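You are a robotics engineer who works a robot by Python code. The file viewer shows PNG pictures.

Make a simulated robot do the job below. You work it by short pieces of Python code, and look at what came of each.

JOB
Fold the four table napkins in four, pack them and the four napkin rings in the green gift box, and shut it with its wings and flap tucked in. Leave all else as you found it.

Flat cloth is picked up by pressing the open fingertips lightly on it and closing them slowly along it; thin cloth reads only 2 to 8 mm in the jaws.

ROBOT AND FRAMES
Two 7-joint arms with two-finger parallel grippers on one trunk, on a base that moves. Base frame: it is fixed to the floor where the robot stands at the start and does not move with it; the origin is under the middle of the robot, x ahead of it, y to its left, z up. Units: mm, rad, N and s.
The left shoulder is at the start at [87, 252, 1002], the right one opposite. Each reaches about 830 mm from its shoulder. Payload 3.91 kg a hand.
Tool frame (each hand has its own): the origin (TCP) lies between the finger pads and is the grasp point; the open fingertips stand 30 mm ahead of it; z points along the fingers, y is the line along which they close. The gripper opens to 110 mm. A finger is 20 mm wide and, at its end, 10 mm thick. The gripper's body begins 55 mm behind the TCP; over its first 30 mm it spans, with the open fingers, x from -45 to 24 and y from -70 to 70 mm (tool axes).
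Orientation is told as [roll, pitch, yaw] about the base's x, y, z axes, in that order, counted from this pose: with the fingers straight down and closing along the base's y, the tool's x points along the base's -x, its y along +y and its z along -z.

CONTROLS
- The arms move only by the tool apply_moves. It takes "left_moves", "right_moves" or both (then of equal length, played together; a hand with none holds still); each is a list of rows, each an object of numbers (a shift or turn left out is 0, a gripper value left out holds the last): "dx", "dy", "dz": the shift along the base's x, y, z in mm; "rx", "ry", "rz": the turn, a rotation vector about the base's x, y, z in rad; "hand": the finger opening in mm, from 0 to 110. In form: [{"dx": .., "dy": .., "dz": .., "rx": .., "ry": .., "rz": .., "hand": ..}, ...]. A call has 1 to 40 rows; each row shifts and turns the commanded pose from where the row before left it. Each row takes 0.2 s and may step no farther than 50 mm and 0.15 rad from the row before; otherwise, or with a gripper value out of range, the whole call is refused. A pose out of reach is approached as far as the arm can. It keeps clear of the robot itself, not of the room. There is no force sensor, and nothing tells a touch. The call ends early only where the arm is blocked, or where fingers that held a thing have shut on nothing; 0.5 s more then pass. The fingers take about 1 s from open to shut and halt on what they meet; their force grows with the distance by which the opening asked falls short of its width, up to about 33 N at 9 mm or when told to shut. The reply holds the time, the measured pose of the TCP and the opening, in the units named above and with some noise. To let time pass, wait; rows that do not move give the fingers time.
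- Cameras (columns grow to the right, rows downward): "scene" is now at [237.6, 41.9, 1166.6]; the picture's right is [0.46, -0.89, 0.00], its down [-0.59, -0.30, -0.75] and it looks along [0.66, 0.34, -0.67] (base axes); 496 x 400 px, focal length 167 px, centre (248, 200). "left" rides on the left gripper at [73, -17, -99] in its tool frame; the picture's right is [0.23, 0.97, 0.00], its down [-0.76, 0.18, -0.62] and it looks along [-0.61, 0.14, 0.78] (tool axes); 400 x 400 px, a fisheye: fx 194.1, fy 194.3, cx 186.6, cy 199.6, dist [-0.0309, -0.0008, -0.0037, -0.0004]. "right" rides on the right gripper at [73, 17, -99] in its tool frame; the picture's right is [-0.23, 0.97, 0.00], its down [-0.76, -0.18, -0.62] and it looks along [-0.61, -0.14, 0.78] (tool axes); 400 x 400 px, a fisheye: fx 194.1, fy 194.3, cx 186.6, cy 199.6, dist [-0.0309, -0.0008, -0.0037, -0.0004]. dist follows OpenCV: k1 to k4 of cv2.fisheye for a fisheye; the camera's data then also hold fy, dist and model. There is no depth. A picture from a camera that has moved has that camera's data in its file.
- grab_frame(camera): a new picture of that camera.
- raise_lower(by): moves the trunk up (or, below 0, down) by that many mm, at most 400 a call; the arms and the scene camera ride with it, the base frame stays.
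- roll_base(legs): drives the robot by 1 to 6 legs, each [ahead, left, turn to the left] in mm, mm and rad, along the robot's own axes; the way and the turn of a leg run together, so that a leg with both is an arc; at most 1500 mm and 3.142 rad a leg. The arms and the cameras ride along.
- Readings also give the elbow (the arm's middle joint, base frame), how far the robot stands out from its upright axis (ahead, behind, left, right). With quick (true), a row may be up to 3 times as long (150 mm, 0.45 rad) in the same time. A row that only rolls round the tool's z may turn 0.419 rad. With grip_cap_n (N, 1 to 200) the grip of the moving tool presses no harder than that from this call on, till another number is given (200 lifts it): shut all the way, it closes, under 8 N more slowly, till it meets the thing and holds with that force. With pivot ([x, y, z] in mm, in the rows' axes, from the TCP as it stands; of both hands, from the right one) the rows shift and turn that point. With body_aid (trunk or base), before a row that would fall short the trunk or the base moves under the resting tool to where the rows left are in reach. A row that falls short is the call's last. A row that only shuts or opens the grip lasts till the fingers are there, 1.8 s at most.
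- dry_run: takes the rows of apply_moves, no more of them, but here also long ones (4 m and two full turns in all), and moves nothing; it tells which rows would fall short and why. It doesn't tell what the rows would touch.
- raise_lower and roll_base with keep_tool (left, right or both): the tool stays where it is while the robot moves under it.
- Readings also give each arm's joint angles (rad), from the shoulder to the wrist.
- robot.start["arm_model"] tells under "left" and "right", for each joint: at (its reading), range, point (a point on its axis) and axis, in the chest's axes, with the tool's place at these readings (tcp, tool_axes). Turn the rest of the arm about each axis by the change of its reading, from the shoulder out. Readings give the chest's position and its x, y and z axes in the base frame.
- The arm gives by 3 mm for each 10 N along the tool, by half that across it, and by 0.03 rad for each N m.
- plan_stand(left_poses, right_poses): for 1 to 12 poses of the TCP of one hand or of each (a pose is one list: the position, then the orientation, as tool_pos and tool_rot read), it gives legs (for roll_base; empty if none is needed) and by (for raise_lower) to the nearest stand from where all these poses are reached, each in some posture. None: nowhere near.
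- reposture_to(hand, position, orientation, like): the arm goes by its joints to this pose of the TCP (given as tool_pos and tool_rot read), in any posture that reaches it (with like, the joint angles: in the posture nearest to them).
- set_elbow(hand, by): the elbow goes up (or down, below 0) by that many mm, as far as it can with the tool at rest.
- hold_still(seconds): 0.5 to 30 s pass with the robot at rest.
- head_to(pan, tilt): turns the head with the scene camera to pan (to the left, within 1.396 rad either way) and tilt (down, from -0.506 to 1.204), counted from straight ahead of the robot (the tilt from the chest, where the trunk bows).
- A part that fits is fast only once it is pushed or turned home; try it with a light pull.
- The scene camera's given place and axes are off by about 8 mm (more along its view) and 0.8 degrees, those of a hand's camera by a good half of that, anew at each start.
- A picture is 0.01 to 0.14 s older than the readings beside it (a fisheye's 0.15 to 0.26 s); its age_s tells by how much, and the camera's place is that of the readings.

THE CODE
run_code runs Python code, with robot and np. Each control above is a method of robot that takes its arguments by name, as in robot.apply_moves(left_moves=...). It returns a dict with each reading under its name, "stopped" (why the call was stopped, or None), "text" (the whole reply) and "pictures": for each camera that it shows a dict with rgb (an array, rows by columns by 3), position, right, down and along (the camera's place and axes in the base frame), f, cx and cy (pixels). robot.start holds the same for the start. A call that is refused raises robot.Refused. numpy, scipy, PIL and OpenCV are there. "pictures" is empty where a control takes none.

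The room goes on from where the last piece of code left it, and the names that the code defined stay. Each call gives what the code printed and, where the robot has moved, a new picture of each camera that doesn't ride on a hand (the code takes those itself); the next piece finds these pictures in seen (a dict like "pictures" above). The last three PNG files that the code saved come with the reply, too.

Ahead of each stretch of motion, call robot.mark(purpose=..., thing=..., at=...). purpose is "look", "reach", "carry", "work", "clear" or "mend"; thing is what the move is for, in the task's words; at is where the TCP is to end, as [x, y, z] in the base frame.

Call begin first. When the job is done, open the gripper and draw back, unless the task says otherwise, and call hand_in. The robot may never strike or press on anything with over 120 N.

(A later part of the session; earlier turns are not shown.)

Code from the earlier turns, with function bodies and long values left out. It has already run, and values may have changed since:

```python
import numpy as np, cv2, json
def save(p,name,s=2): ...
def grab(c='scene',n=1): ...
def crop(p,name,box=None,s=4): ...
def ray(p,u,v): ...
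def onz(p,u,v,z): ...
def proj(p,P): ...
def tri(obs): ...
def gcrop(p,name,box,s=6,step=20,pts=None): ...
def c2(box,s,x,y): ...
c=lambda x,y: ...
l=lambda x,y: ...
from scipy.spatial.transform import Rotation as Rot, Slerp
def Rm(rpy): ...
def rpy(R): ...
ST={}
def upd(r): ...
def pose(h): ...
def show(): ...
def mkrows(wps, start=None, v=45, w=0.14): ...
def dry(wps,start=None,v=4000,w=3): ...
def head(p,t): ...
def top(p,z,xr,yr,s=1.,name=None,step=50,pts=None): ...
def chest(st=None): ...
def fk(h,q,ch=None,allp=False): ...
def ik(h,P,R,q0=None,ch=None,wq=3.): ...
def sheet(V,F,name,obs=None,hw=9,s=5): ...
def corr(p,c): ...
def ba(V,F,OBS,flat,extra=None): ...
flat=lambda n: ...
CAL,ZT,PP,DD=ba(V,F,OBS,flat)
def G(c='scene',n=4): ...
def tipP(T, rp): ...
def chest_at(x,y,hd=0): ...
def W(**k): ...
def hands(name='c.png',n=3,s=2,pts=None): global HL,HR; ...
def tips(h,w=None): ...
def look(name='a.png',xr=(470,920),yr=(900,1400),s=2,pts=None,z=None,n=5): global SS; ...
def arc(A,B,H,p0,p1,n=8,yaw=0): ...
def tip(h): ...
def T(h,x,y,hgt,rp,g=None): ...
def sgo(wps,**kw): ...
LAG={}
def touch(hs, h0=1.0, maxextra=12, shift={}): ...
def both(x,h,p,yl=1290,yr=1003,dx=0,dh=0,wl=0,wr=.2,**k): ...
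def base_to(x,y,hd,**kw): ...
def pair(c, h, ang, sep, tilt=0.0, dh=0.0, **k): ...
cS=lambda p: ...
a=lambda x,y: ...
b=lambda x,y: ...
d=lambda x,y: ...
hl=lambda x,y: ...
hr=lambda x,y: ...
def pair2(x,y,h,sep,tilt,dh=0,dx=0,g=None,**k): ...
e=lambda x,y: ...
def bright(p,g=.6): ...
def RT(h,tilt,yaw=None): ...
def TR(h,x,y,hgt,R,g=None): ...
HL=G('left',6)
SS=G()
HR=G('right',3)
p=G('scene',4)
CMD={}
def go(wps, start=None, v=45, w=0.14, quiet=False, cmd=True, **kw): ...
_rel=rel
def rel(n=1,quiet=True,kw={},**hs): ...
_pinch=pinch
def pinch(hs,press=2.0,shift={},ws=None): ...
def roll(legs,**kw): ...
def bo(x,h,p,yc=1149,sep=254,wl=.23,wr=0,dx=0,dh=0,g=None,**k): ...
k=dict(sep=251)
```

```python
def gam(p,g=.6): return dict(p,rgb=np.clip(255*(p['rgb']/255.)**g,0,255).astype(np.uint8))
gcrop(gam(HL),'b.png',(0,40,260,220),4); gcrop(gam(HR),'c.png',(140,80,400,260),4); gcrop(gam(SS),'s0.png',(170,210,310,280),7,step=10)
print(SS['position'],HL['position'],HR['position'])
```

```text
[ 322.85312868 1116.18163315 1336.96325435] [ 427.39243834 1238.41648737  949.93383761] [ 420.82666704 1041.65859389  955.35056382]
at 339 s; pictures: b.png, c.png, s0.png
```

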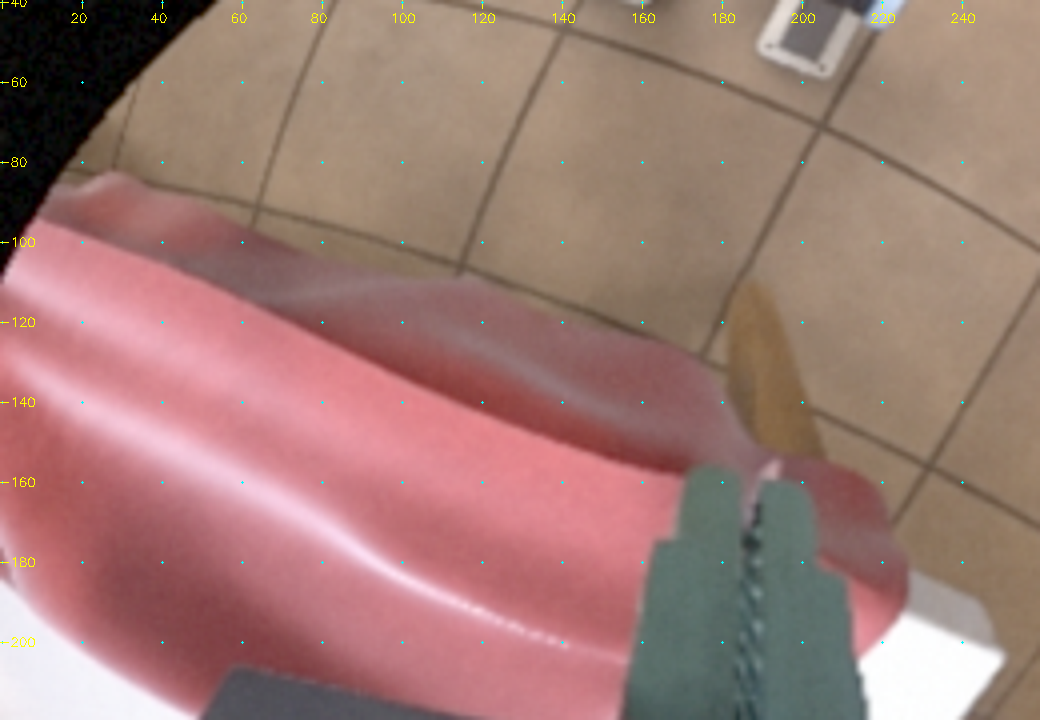

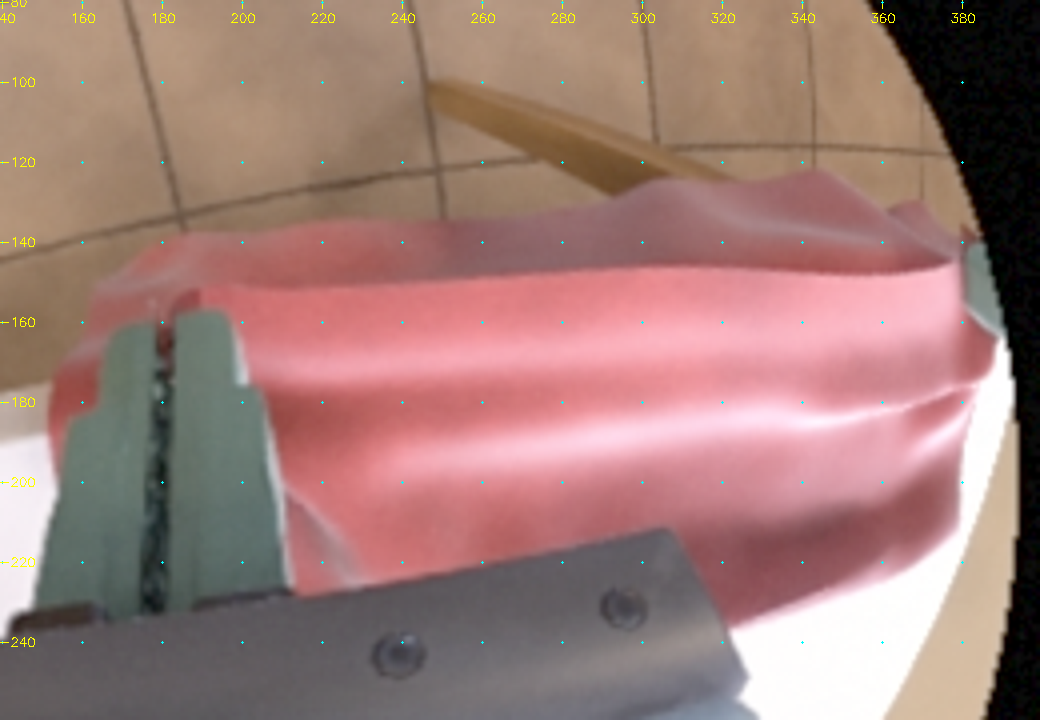

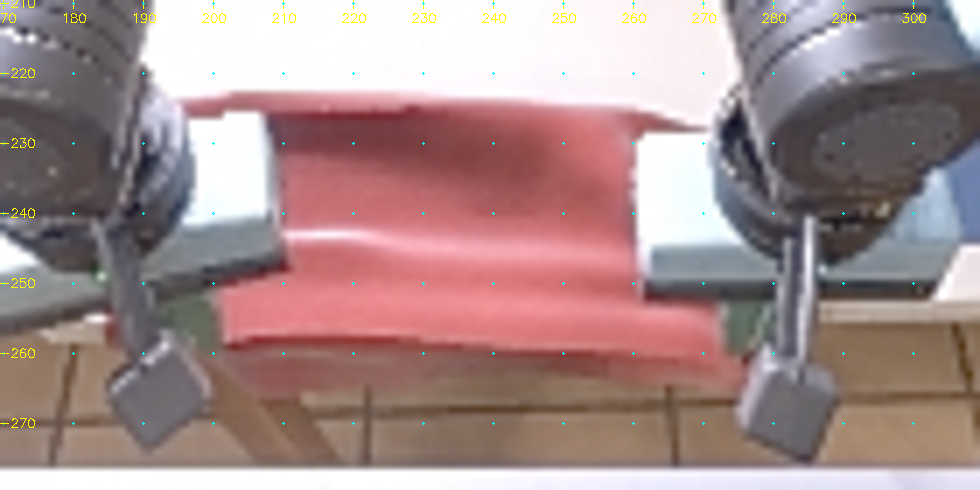

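```python
print(tri([(HL,28,82.5),(HR,183,137.5)]))
print(tri([(HL,117,108.5),(HR,304,123.5)]))
print(tri([(HL,168,125),(HR,345,121.5)]))
print(tri([(HL,214,158),(HR,369,130)]))
for u,v in [(244,200),(250,204),(227,184)]: print(onz(HL,u,v,ZT).round())
```

```text
(array([ 478.18943408, 1021.37120097,  723.60875737]), [array([ 0. , -0.1]), array([0. , 0.1])])
(array([ 478.60243483, 1181.45035739,  730.9945949 ]), [array([-0. ,  0.1]), array([-0. , -0.1])])
(array([ 471.02629824, 1243.86029392,  750.93238459]), [array([-0.3,  0.6]), array([-0.1, -0.5])])
(array([ 481.87840233, 1303.72851075,  754.32581063]), [array([-0.2,  0.4]), array([-0.1, -0.4])])
[ 495. 1340.  795.]
[ 496. 1349.  795.]
[ 487. 1314.  795.]
at 339 s; pictures: none, as the robot has not moved
```

```python
robot.mark(purpose='work',thing='red napkin, first fold',at=[475,1023,ZT+45])
k=dict(sep=249)
sgo([bo(520,72,0.05,**k),bo(565,122,0,**k),bo(610,162,0,dx=8,v=35,**k),bo(632,166,0,dx=28,v=25,**k),
     bo(606,150,0,dx=22,v=30,**k),bo(572,118,0,dx=14,v=30,**k),bo(528,72,0.05,dx=8,v=30,**k),bo(497,36,0.1,dx=5,v=25,**k),bo(480,18,0.1,dx=5,v=20,**k)])
robot.hold_still(seconds=0.5)
look('a.png',(400,800),(900,1400)); HL=G('left',3); HR=G('right',3)
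gcrop(gam(HL),'b.png',(0,40,260,220),4); gcrop(gam(HR),'c.png',(140,80,400,260),4)
```

```text
left [482.2, 1270.9, 843.8] [0.014, 0.096, 0.227] w 2.3 q [1.833, 0.735, -1.911, 2.251, 1.302, -1.299, 1.789] elb [477.9, 1567.1, 1123.2]
right [488.5, 1026.5, 852.3] [0.011, 0.101, 0.009] w 2.3 q [1.965, 0.456, -1.997, 2.136, 1.426, -1.192, 1.676] elb [522.0, 738.1, 1155.0]
base [159.5, 1115.3, -0.006] chest [195.0, 1114.3, 1179.2] trunk [-432.0, 82.0] stop None t 343.1
at 344 s; pictures: scene, a.png, b.png, c.png
```

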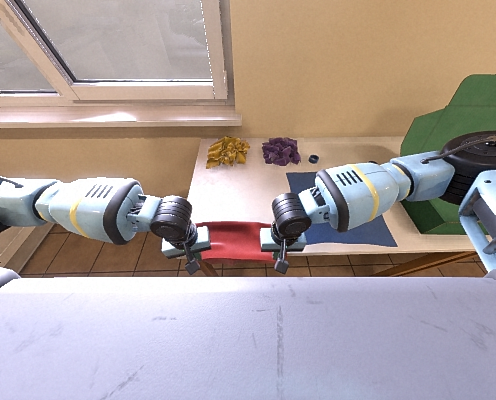

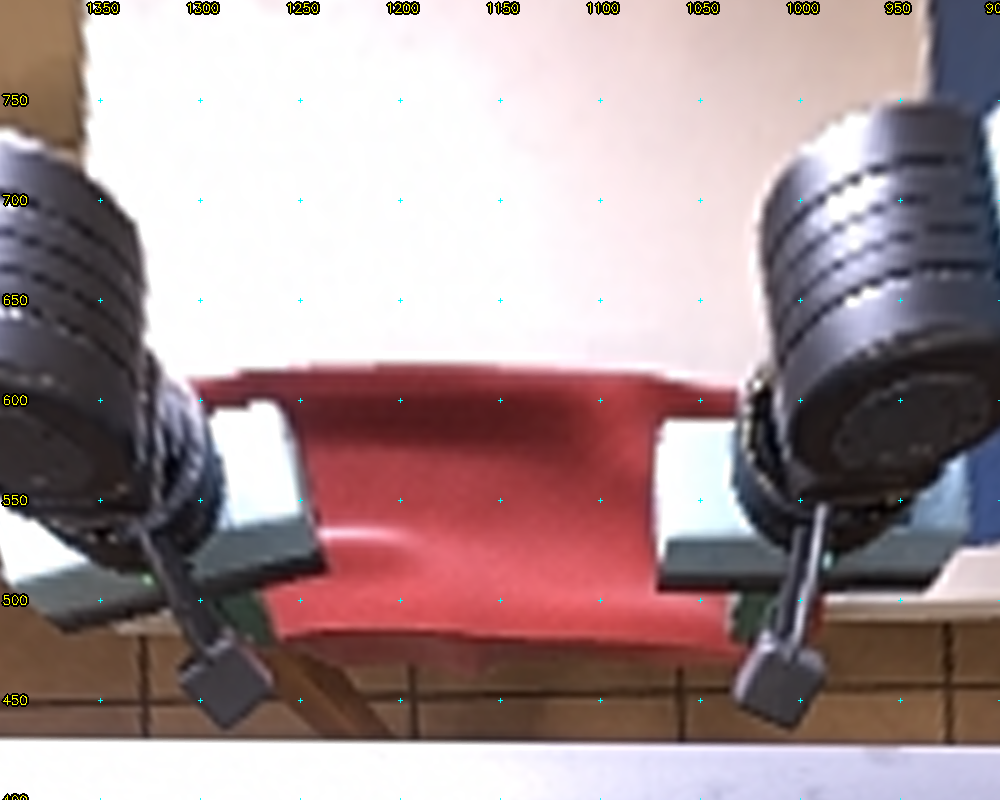

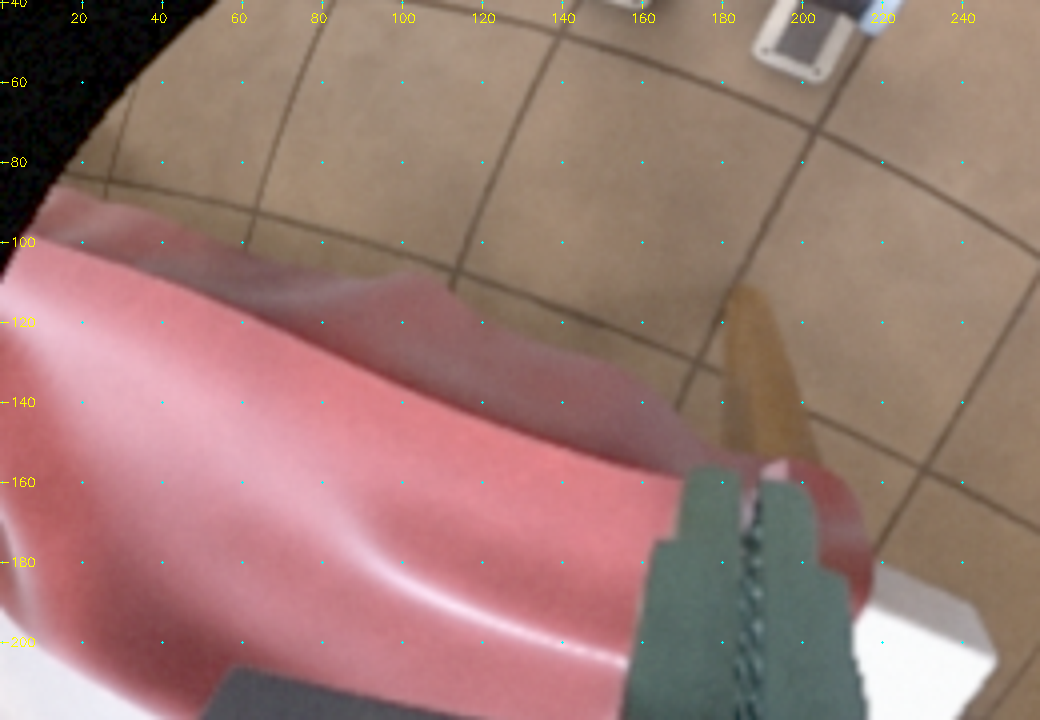

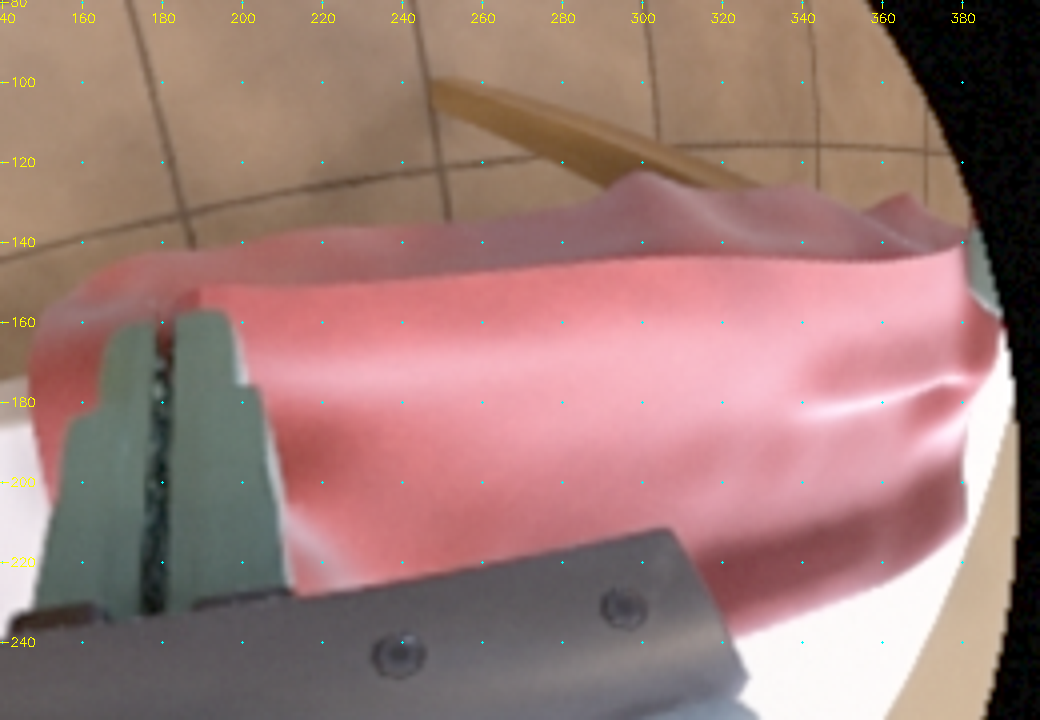

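```python
print(tri([(HL,15,85.5),(HR,175,142.5)]))
print(tri([(HL,104,108),(HR,300,122)]))
print(tri([(HL,153,131),(HR,339,125.5)]))
print(tri([(HL,205,157),(HR,366,128)]))
def edge_tri(pa,A,pb,Bc):
    # A: points of an edge in pa; Bc: polyline of the same edge in pb
    Bc=np.array(Bc,float); t=np.linspace(0,len(Bc)-1,400); S=np.c_[np.interp(t,range(len(Bc)),Bc[:,0]),np.interp(t,range(len(Bc)),Bc[:,1])]
    for u,v in A:
        r=[tri([(pa,u,v),(pb,s[0],s[1])]) for s in S[::4]]; e=[np.abs(x[1]).sum() for x in r]; i=int(np.argmin(e)); print(r[i][0].round(),round(e[i],1))
for z in (808,812,816): print([onz(HL,u,v,z).round() for u,v in [(168,159),(100,135)]],[onz(HR,u,v,z).round() for u,v in [(190,151),(300,143)]])
```

```text
(array([ 478.24508677, 1013.92573513,  747.6916224 ]), [array([-0.2,  0.4]), array([-0.1, -0.6])])
(array([ 477.24558923, 1169.06787494,  742.50867269]), [array([ 0.2, -0.4]), array([0. , 0.4])])
(array([ 480.69525393, 1232.18036462,  750.58423454]), [array([-0.1,  0.2]), array([-0. , -0.2])])
(array([ 482.71686595, 1294.88875935,  754.3473916 ]), [array([-0.1,  0.1]), array([-0. , -0.1])])
[array([ 481., 1254.,  808.]), array([ 484., 1194.,  808.])] [array([ 473., 1032.,  808.]), array([ 480., 1130.,  808.])]
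[array([ 480., 1253.,  812.]), array([ 482., 1196.,  812.])] [array([ 471., 1033.,  812.]), array([ 478., 1128.,  812.])]
[array([ 478., 1253.,  816.]), array([ 480., 1197.,  816.])] [array([ 470., 1033.,  816.]), array([ 477., 1125.,  816.])]
at 344 s; pictures: none, as the robot has not moved
```

```python
robot.mark(purpose='work',thing='red napkin, first fold',at=[480,1023,ZT+45])
k=dict(sep=249)
sgo([bo(525,72,0.05,**k),bo(575,122,0,dx=5,**k),bo(630,162,0,dx=18,**k),bo(668,165,0,dx=24,v=25,**k),
     bo(630,152,0,dx=18,v=30,**k),bo(585,120,0,dx=12,v=30,**k),bo(535,74,0.05,dx=8,v=30,**k),bo(500,36,0.1,dx=6,v=25,**k),bo(480,16,0.1,dx=6,v=20,**k)])
robot.hold_still(seconds=0.5)
look('a.png',(400,800),(900,1400)); HL=G('left',3); HR=G('right',3)
gcrop(gam(HL),'b.png',(0,40,260,220),4); gcrop(gam(HR),'c.png',(140,80,400,260),4)
```

```text
left [482.4, 1270.7, 841.9] [0.01, 0.092, 0.225] w 2.3 q [1.819, 0.735, -1.908, 2.246, 1.292, -1.299, 1.785] elb [477.0, 1566.8, 1120.9]
right [490.1, 1026.0, 851.1] [0.011, 0.1, 0.007] w 2.3 q [1.958, 0.457, -2.0, 2.129, 1.419, -1.19, 1.672] elb [521.0, 738.0, 1155.0]
base [159.5, 1115.3, -0.006] chest [194.7, 1114.1, 1180.2] trunk [-432.0, 82.0] stop None t 348.3
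at 349 s; pictures: scene, a.png, b.png, c.png
```

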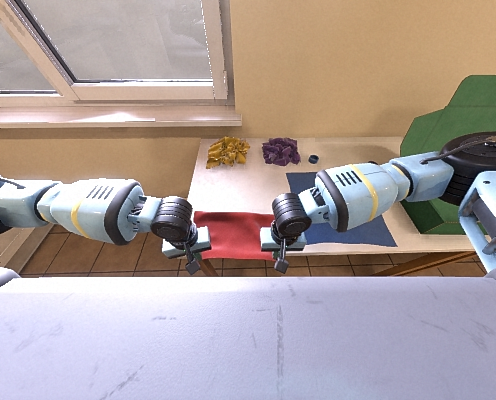

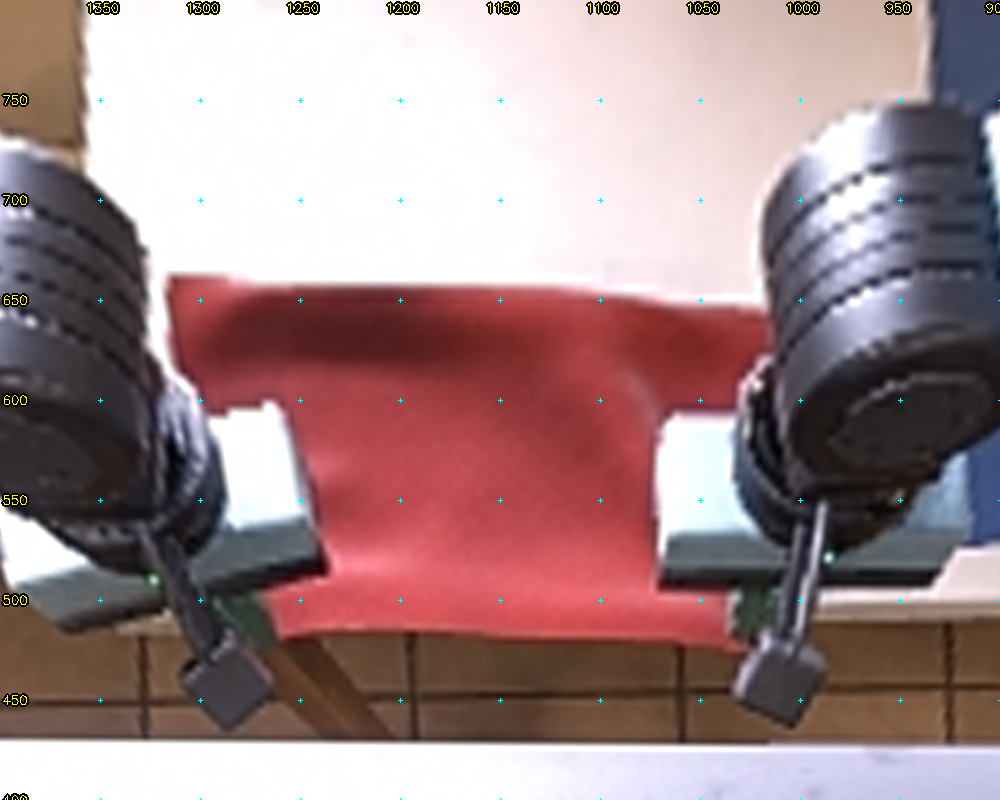

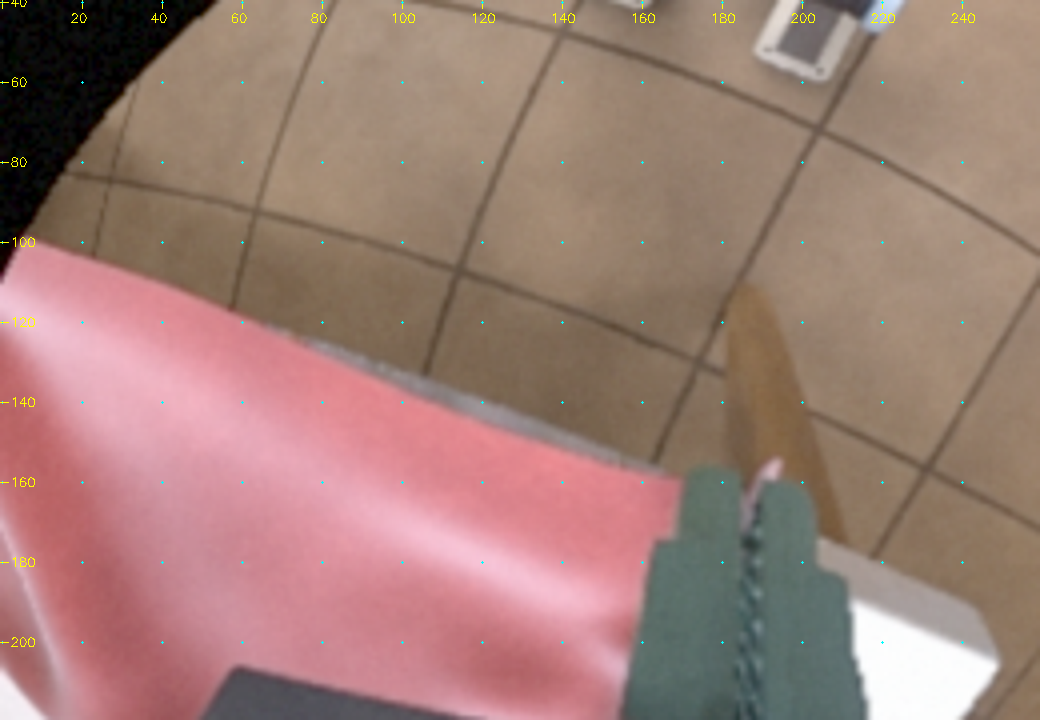

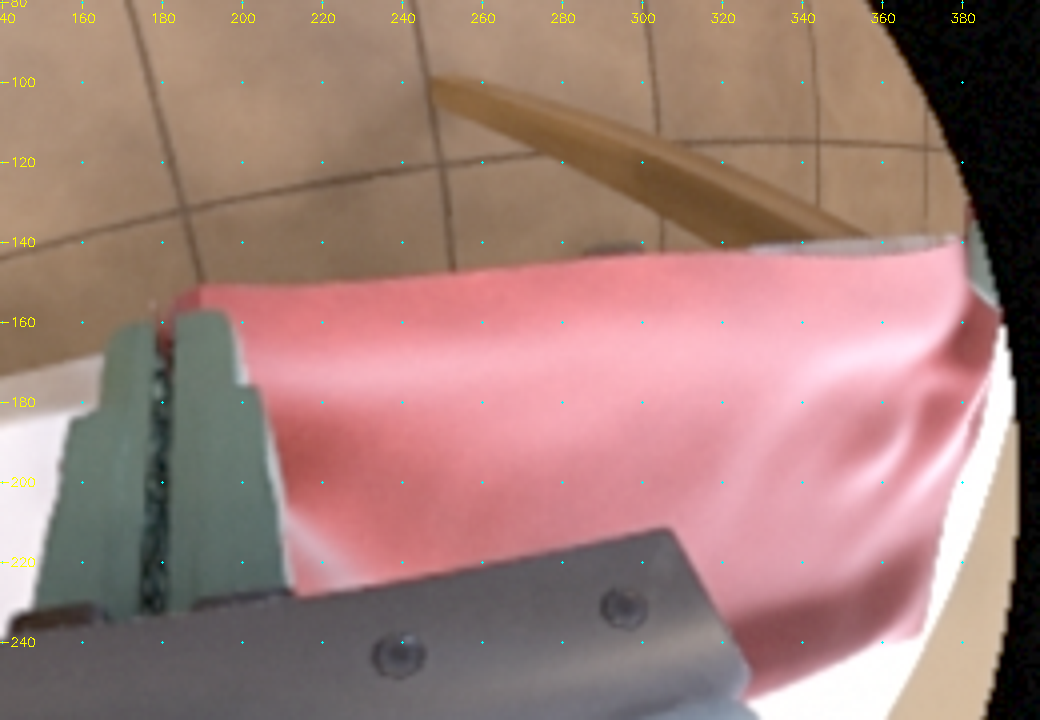

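```python
robot.mark(purpose='work',thing='red napkin, first fold',at=[700,1023,ZT+195])
k=dict(sep=249)
sgo([bo(530,72,0.05,**k),bo(590,122,0,dx=5,**k),bo(650,160,0,dx=18,**k),bo(692,163,0,dx=26,v=25,**k)])
look('a.png',(400,800),(900,1400));
```

```text
left [691.4, 1271.1, 988.2] [-0.007, -0.002, 0.224] w 2.3 q [2.079, 0.579, -1.698, 1.621, 1.653, -1.489, 1.264] elb [508.9, 1520.9, 1199.1]
right [718.1, 1026.6, 997.4] [0.012, 0.007, 0.01] w 2.3 q [2.145, 0.328, -1.787, 1.375, 1.773, -1.44, 1.0] elb [532.0, 781.2, 1220.0]
base [159.5, 1115.3, -0.006] chest [195.2, 1114.1, 1179.9] trunk [-432.0, 82.0] stop None t 351.0
at 352 s; pictures: scene, a.png
```

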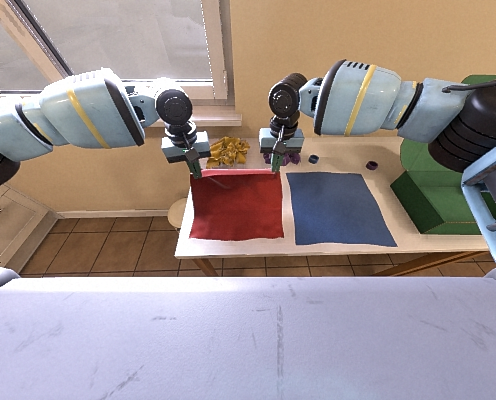

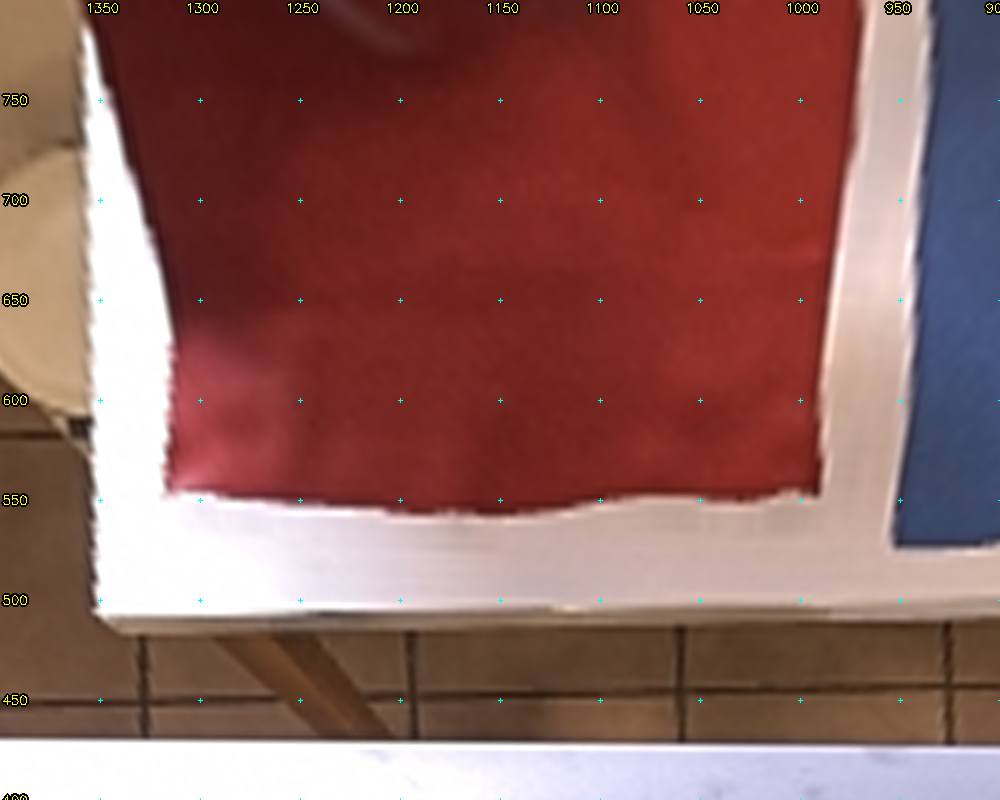

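```python
k=dict(sep=249,yc=1153)
sgo([bo(694,138,0,dx=20,v=25,**k),bo(662,110,0,dx=16,v=30,**k),bo(615,68,0,dx=12,v=30,**k),bo(578,30,0.05,dx=8,v=25,**k),bo(559,11,0.05,dx=8,v=20,**k)])
robot.hold_still(seconds=0.5)
look('a.png',(400,800),(900,1400)); HL=G('left',3); HR=G('right',3)
top(HL,ZT+4,(490,690),(1130,1360),3,'b.png',step=20); top(HR,ZT+4,(490,690),(950,1180),3,'c.png',step=20);
```

```text
left [560.1, 1274.9, 836.9] [0.005, 0.04, 0.227] w 2.3 q [1.845, 0.696, -1.88, 2.019, 1.342, -1.269, 1.6] elb [486.0, 1555.9, 1127.0]
right [569.7, 1030.5, 846.2] [0.01, 0.044, 0.009] w 2.3 q [1.965, 0.421, -1.979, 1.888, 1.473, -1.178, 1.464] elb [525.9, 749.0, 1156.0]
base [159.5, 1115.3, -0.006] chest [194.8, 1114.1, 1179.3] trunk [-432.0, 82.0] stop None t 354.4
at 355 s; pictures: scene, a.png, b.png, c.png
```

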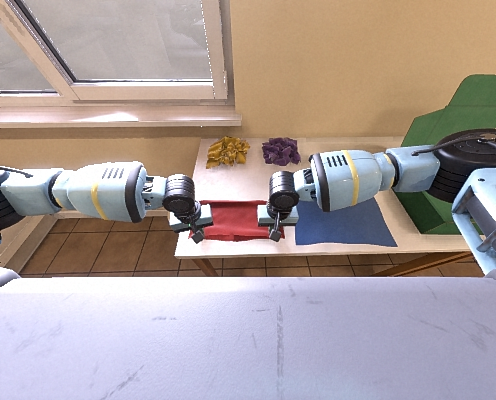

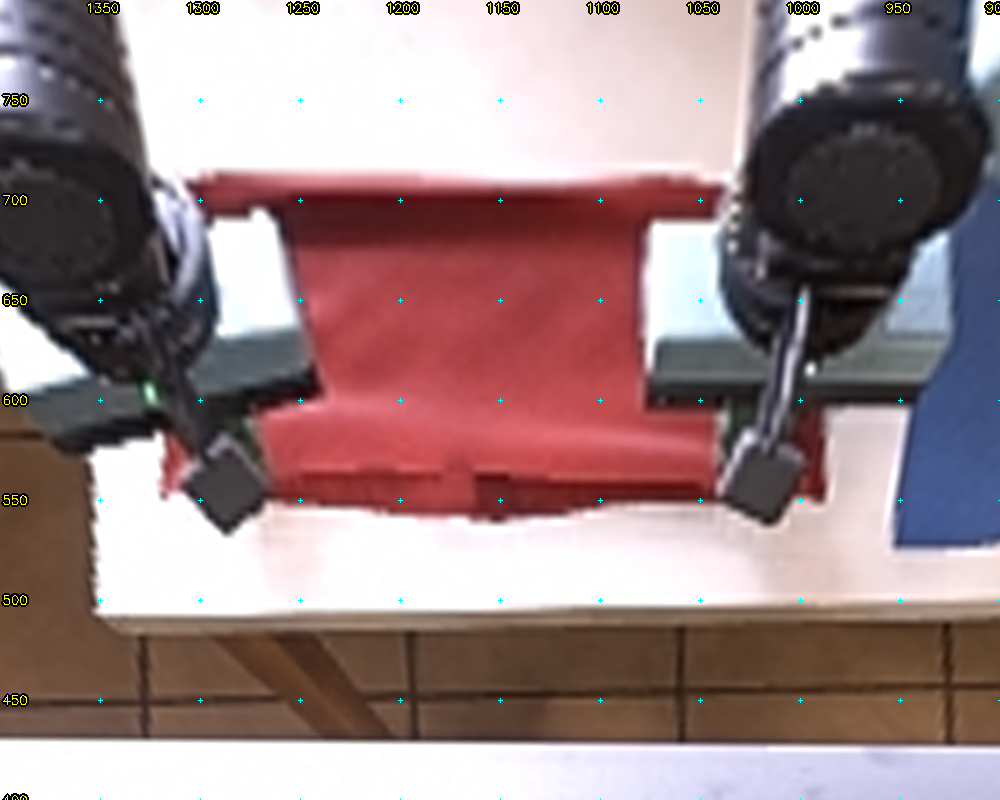

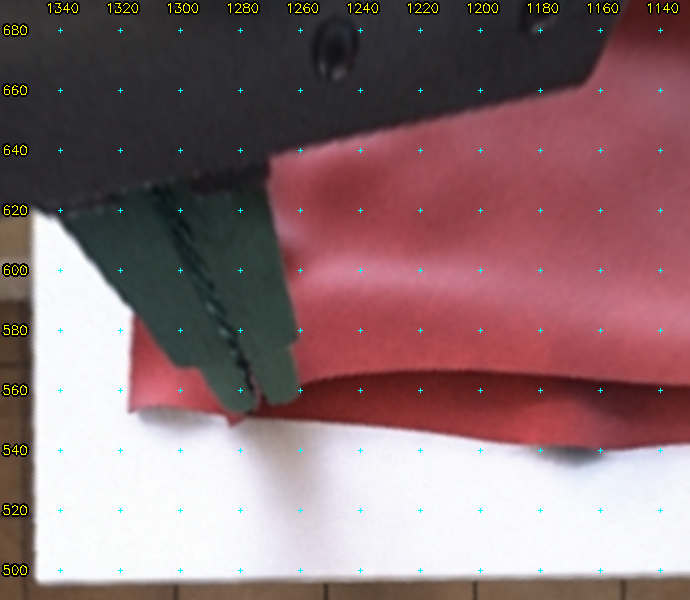

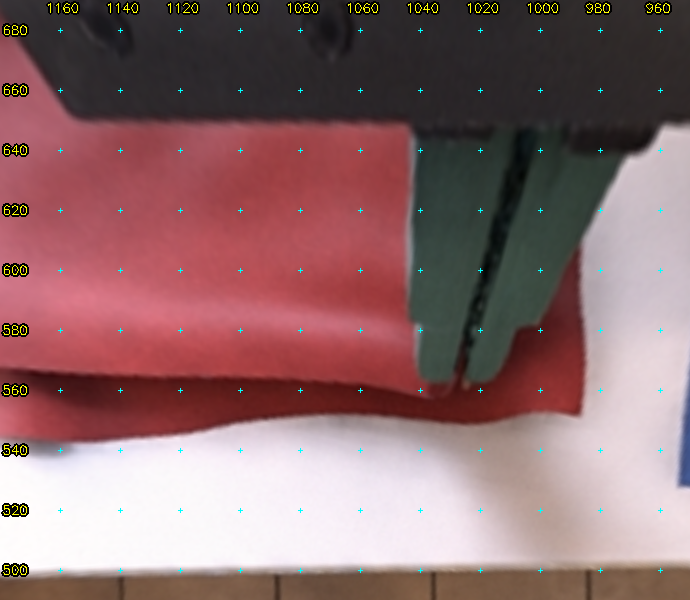

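```python
robot.mark(purpose='clear',thing='red napkin',at=[560,1000,ZT+120])
k=dict(yc=1153,dx=8)
sgo([bo(559,11,0.05,sep=262,g=36,n=3,**k),bo(559,13,0.05,sep=270,g=44,n=1,**k),bo(555,60,0,sep=290,g=50,**k),bo(540,110,-.1,sep=330,g=80,wl=0.1,**k)])
robot.hold_still(seconds=0.5)
look('a.png',(400,800),(900,1400)); HL=G('left',3); HR=G('right',3)
top(HL,ZT+4,(490,750),(1100,1360),3,'b.png',step=20); top(HR,ZT+4,(490,750),(950,1210),3,'c.png',step=20);
```

```text
left [537.2, 1317.7, 934.1] [-0.018, -0.107, 0.098] w 80.2 q [2.053, 0.923, -1.826, 2.33, 1.36, -1.375, 1.532] elb [441.0, 1613.0, 1178.8]
right [546.3, 988.7, 942.6] [-0.003, -0.098, 0.001] w 80.2 q [2.201, 0.599, -1.941, 2.21, 1.471, -1.271, 1.599] elb [497.0, 696.0, 1222.8]
base [159.4, 1115.3, -0.006] chest [195.3, 1114.3, 1178.0] trunk [-432.0, 82.0] stop None t 357.1
at 358 s; pictures: scene, a.png, b.png, c.png
```

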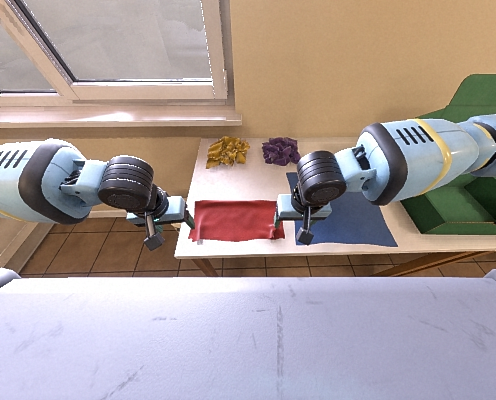

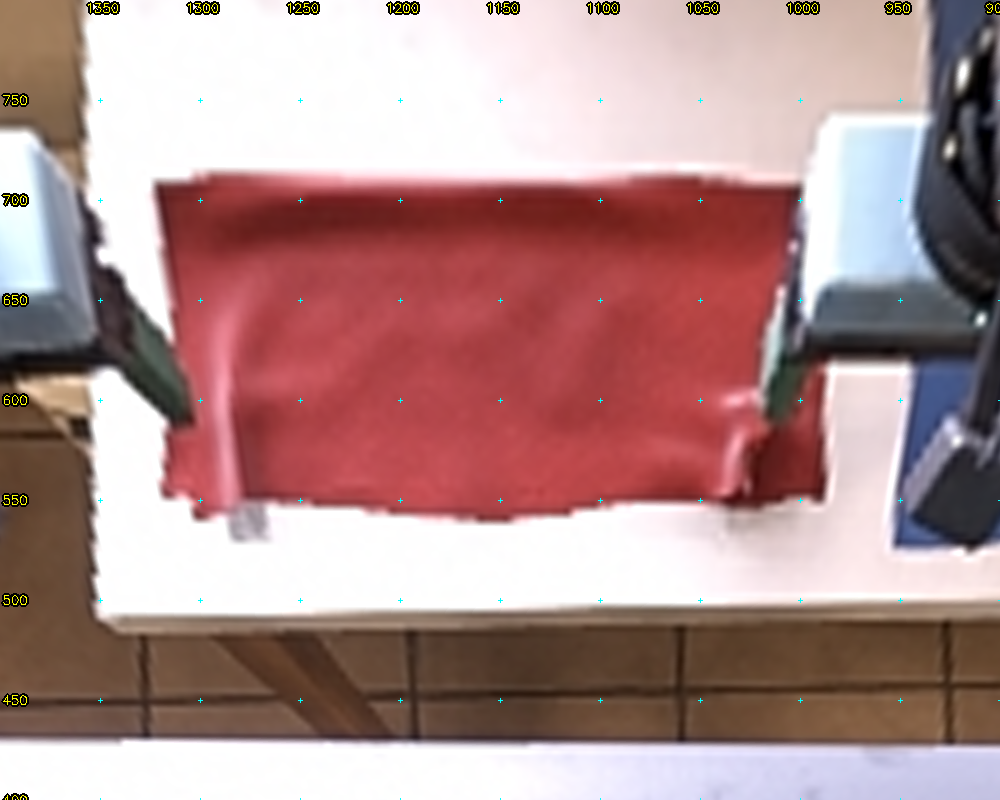

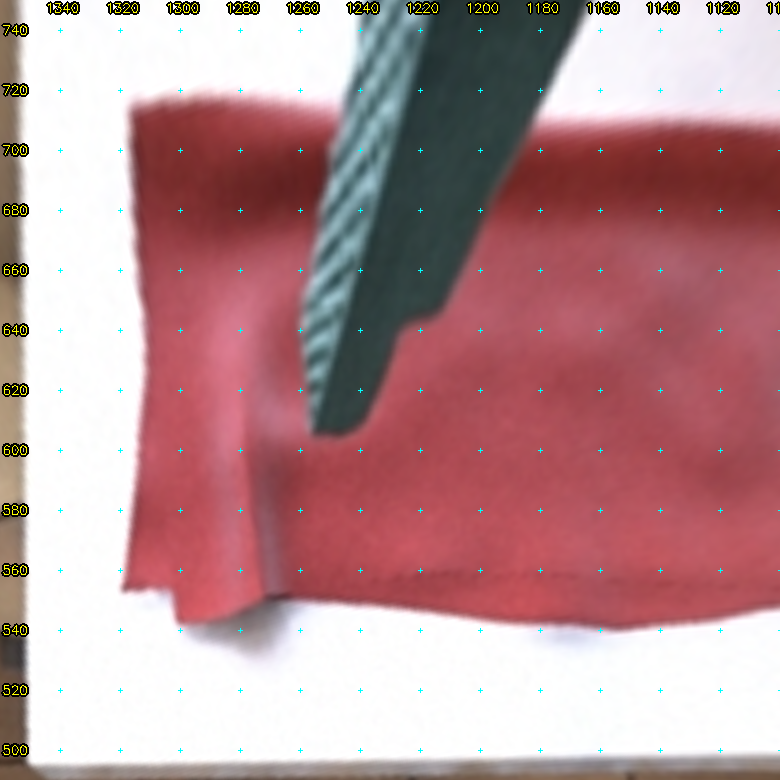

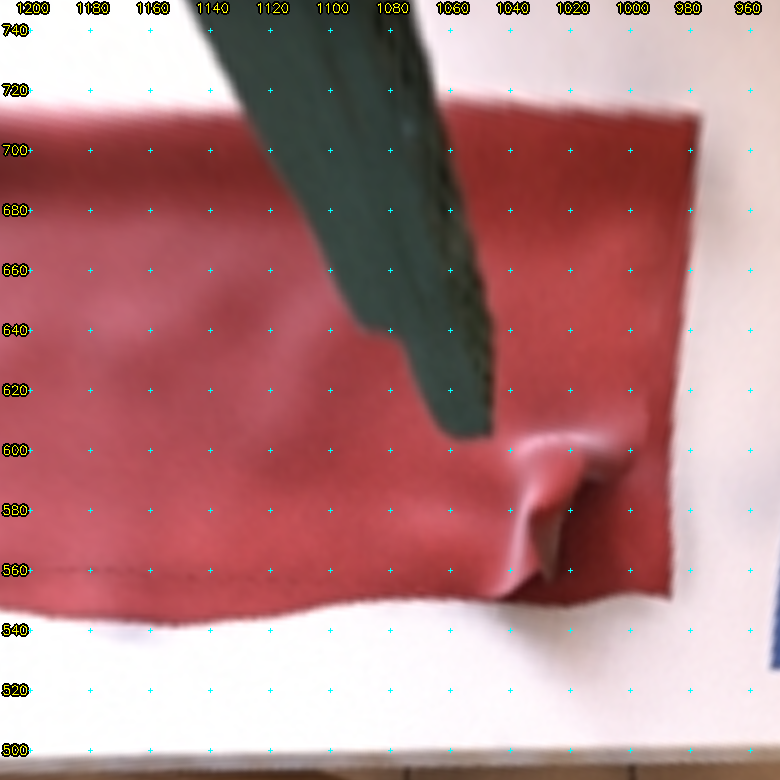

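```python
print(proj(HR,np.array([[570,1030,ZT+10]])),proj(HL,np.array([[570,1030,ZT+10]])),proj(SS,np.array([[570,1030,ZT+10]])))
u,v=proj(HR,np.array([[570,1030,ZT+10]])).ravel().astype(int); gcrop(gam(HR,.8),'b.png',(u-50,v-45,u+50,v+45),9,step=10)
u,v=proj(HL,np.array([[570,1030,ZT+10]])).ravel().astype(int); gcrop(gam(HL,.8),'c.png',(max(u-30,0),v-30,u+40,v+30),12,step=10)
u,v=proj(SS,np.array([[570,1030,ZT+10]])).ravel().astype(int); gcrop(gam(SS,.8),'a.png',(u-20,v-20,u+20,v+15),20,step=10)
```

```text
[[220.86846711 131.40949468]] [[ 16.17161387 107.54557857]] [[271.84072615 231.62233776]]
at 358 s; pictures: b.png, c.png, a.png
```

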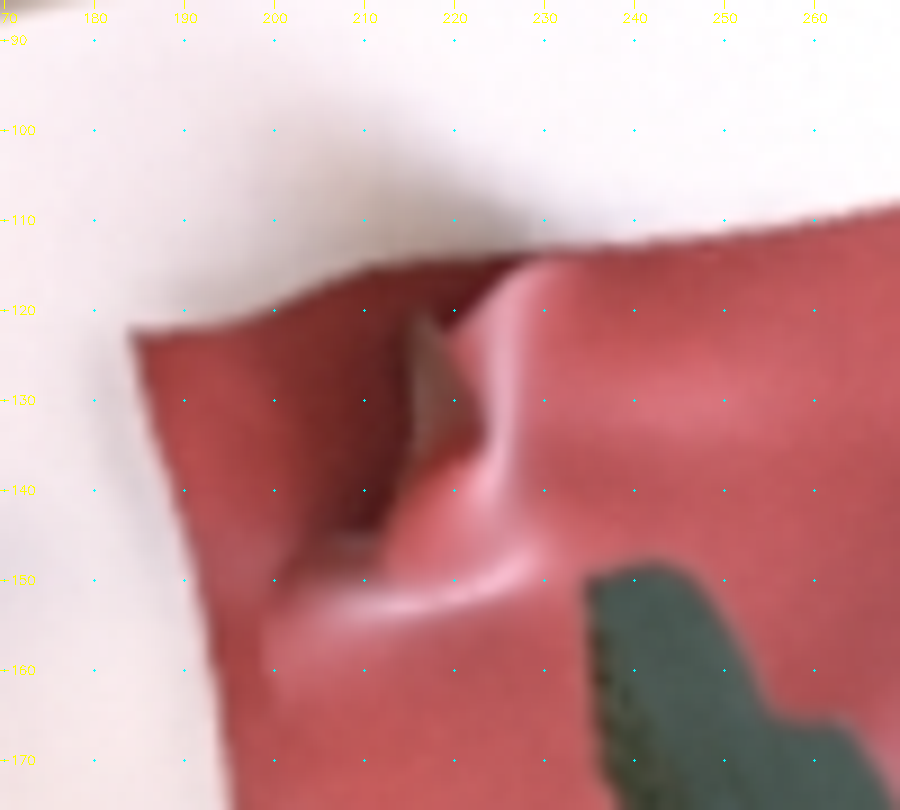

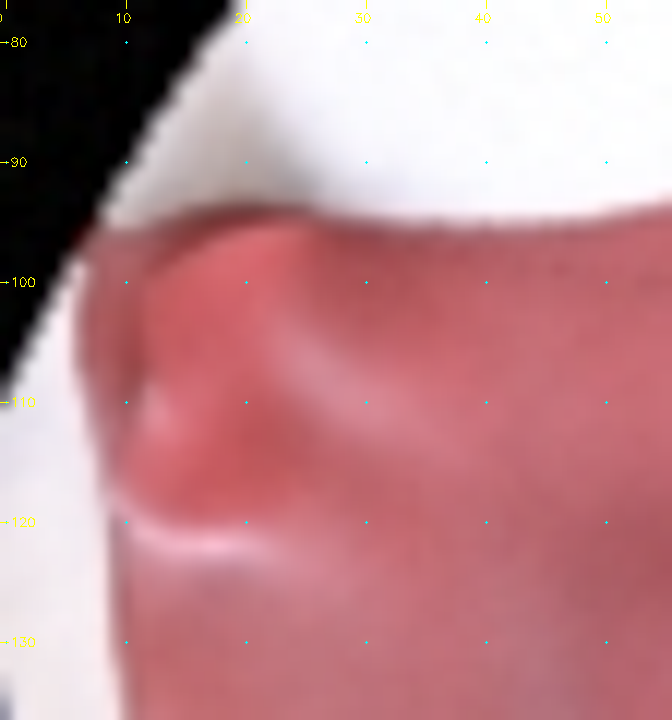

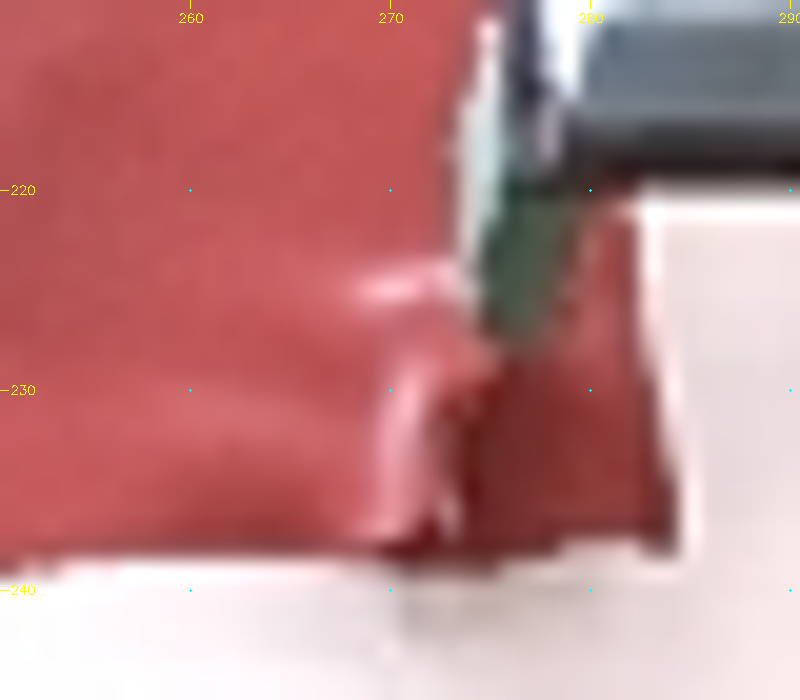

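```python
robot.mark(purpose='work',thing='red napkin, smooth the corners',at=[566,985,ZT+42])
def LR(l,r,**k):
    o={}
    if l is not None: o['left']=T('left',*l)
    if r is not None: o['right']=T('right',*r)
    return W(**o,**k)
wp=[LR((575,1256,45,[0,0,0],0),(575,1066,45,[0,0,0],0),n=4),
    LR((575,1254,5,[0,0,0]),(575,1066,5,[0,0,0]),v=20),
    LR((570,1312,4,[0,0,0]),(566,994,4,[0,0,0]),v=14),
    LR((560,1322,45,[0,0,0],40),(560,982,45,[0,0,0],40)),
    LR((540,1310,110,[0,-.15,0],80),(570,995,110,[0,-.1,0],80))]
sgo(wp)
robot.hold_still(seconds=0.5)
look('a.png',(400,800),(900,1400)); HL=G('left',3); HR=G('right',3)
top(HL,ZT+4,(490,750),(1100,1360),3,'b.png',step=20); top(HR,ZT+4,(490,750),(950,1210),3,'c.png',step=20);
```

```text
left [536.4, 1309.8, 933.8] [-0.004, -0.155, -0.002] w 80.2 q [2.046, 0.901, -1.838, 2.356, 1.293, -1.372, 1.494] elb [446.1, 1607.0, 1180.1]
right [567.7, 995.3, 942.9] [0.004, -0.094, 0.004] w 79.8 q [2.185, 0.572, -1.936, 2.122, 1.496, -1.26, 1.536] elb [502.0, 704.0, 1223.0]
base [159.5, 1115.3, -0.006] chest [194.8, 1114.3, 1179.7] trunk [-432.0, 82.0] stop None t 361.7
at 362 s; pictures: scene, a.png, b.png, c.png
```

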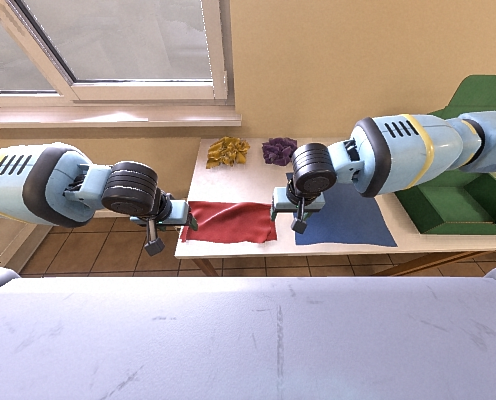

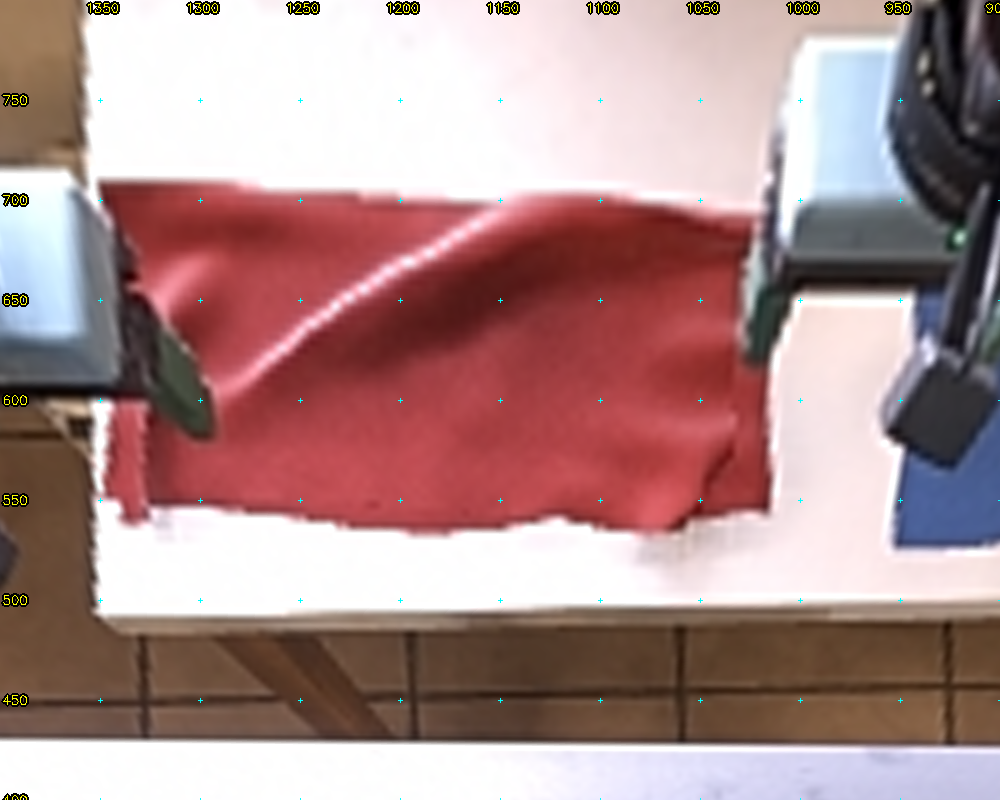

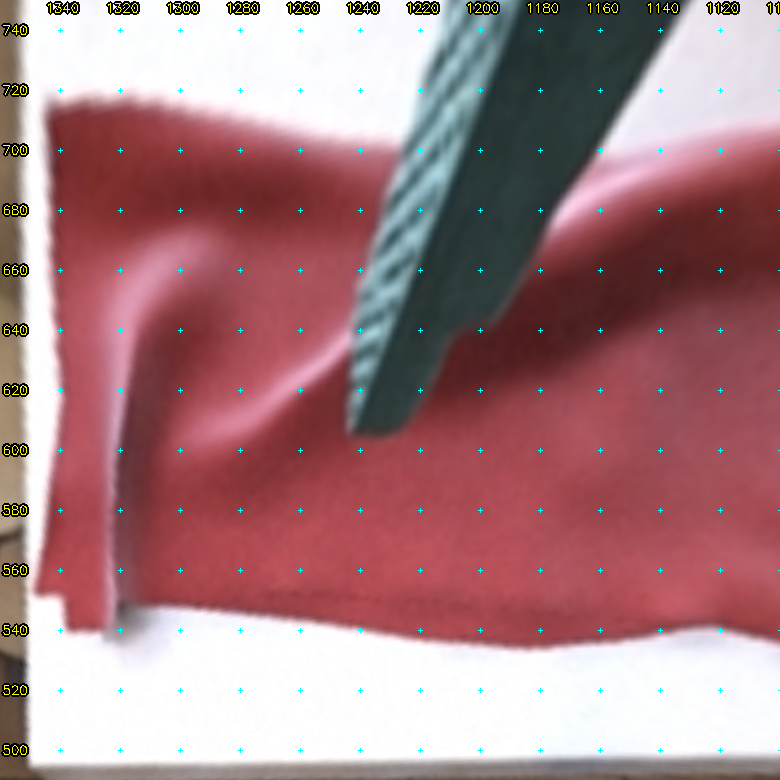

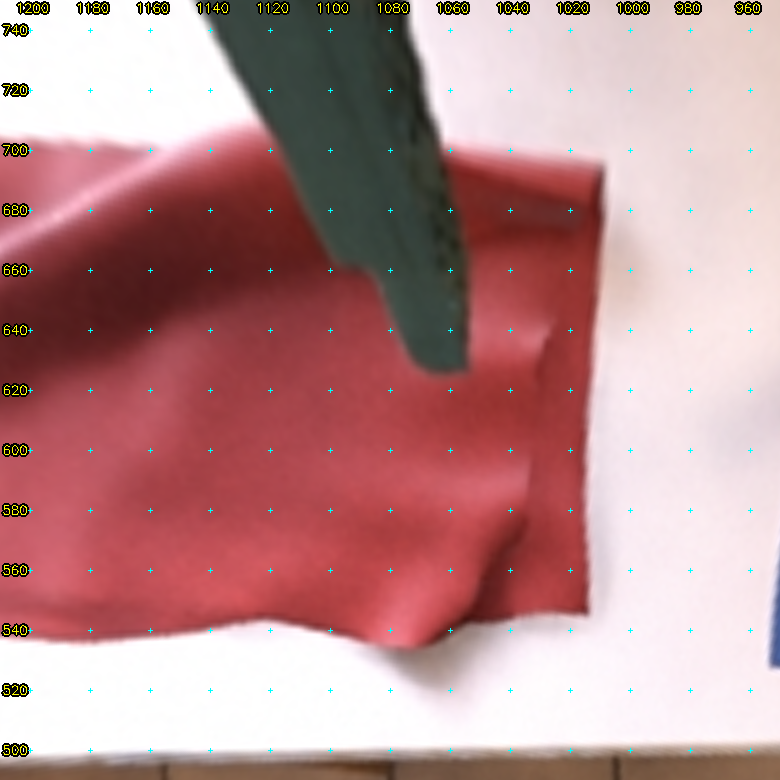

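```python
robot.mark(purpose='mend',thing='red napkin, top layer',at=[568,1046,ZT+40])
sgo([LR(None,(564,1070,40,[0,0,0],0),n=4),LR(None,(564,1072,14,[0,0,0]))],quiet=True)
touch(['right'],h0=1.5)
rel(4,right=(5,-25,0))
sgo([LR(None,(569,1046,30,[0,0,0],20)),LR(None,(640,1060,110,[0,-.1,0],80))])
robot.hold_still(seconds=0.5)
look('a.png',(400,800),(900,1400)); HL=G('left',3); HR=G('right',3)
top(HL,ZT+4,(490,750),(1100,1360),3,'b.png',step=20); top(HR,ZT+4,(490,750),(980,1240),3,'c.png',step=20);
```

```text
lag {'right': np.float64(1.8)} tip h {'right': np.float64(9.8)} extra 0
left [536.4, 1310.0, 933.9] [-0.004, -0.155, -0.002] w 80.2 q [2.047, 0.901, -1.836, 2.356, 1.295, -1.374, 1.494] elb [445.9, 1608.0, 1180.0]
right [637.0, 1061.3, 942.4] [-0.002, -0.099, 0.004] w 80.2 q [2.143, 0.335, -1.892, 1.761, 1.578, -1.265, 1.405] elb [532.2, 777.0, 1216.2]
base [159.5, 1115.3, -0.006] chest [195.1, 1114.0, 1179.1] trunk [-432.0, 82.0] stop None t 367.0
at 367 s; pictures: scene, a.png, b.png, c.png
```

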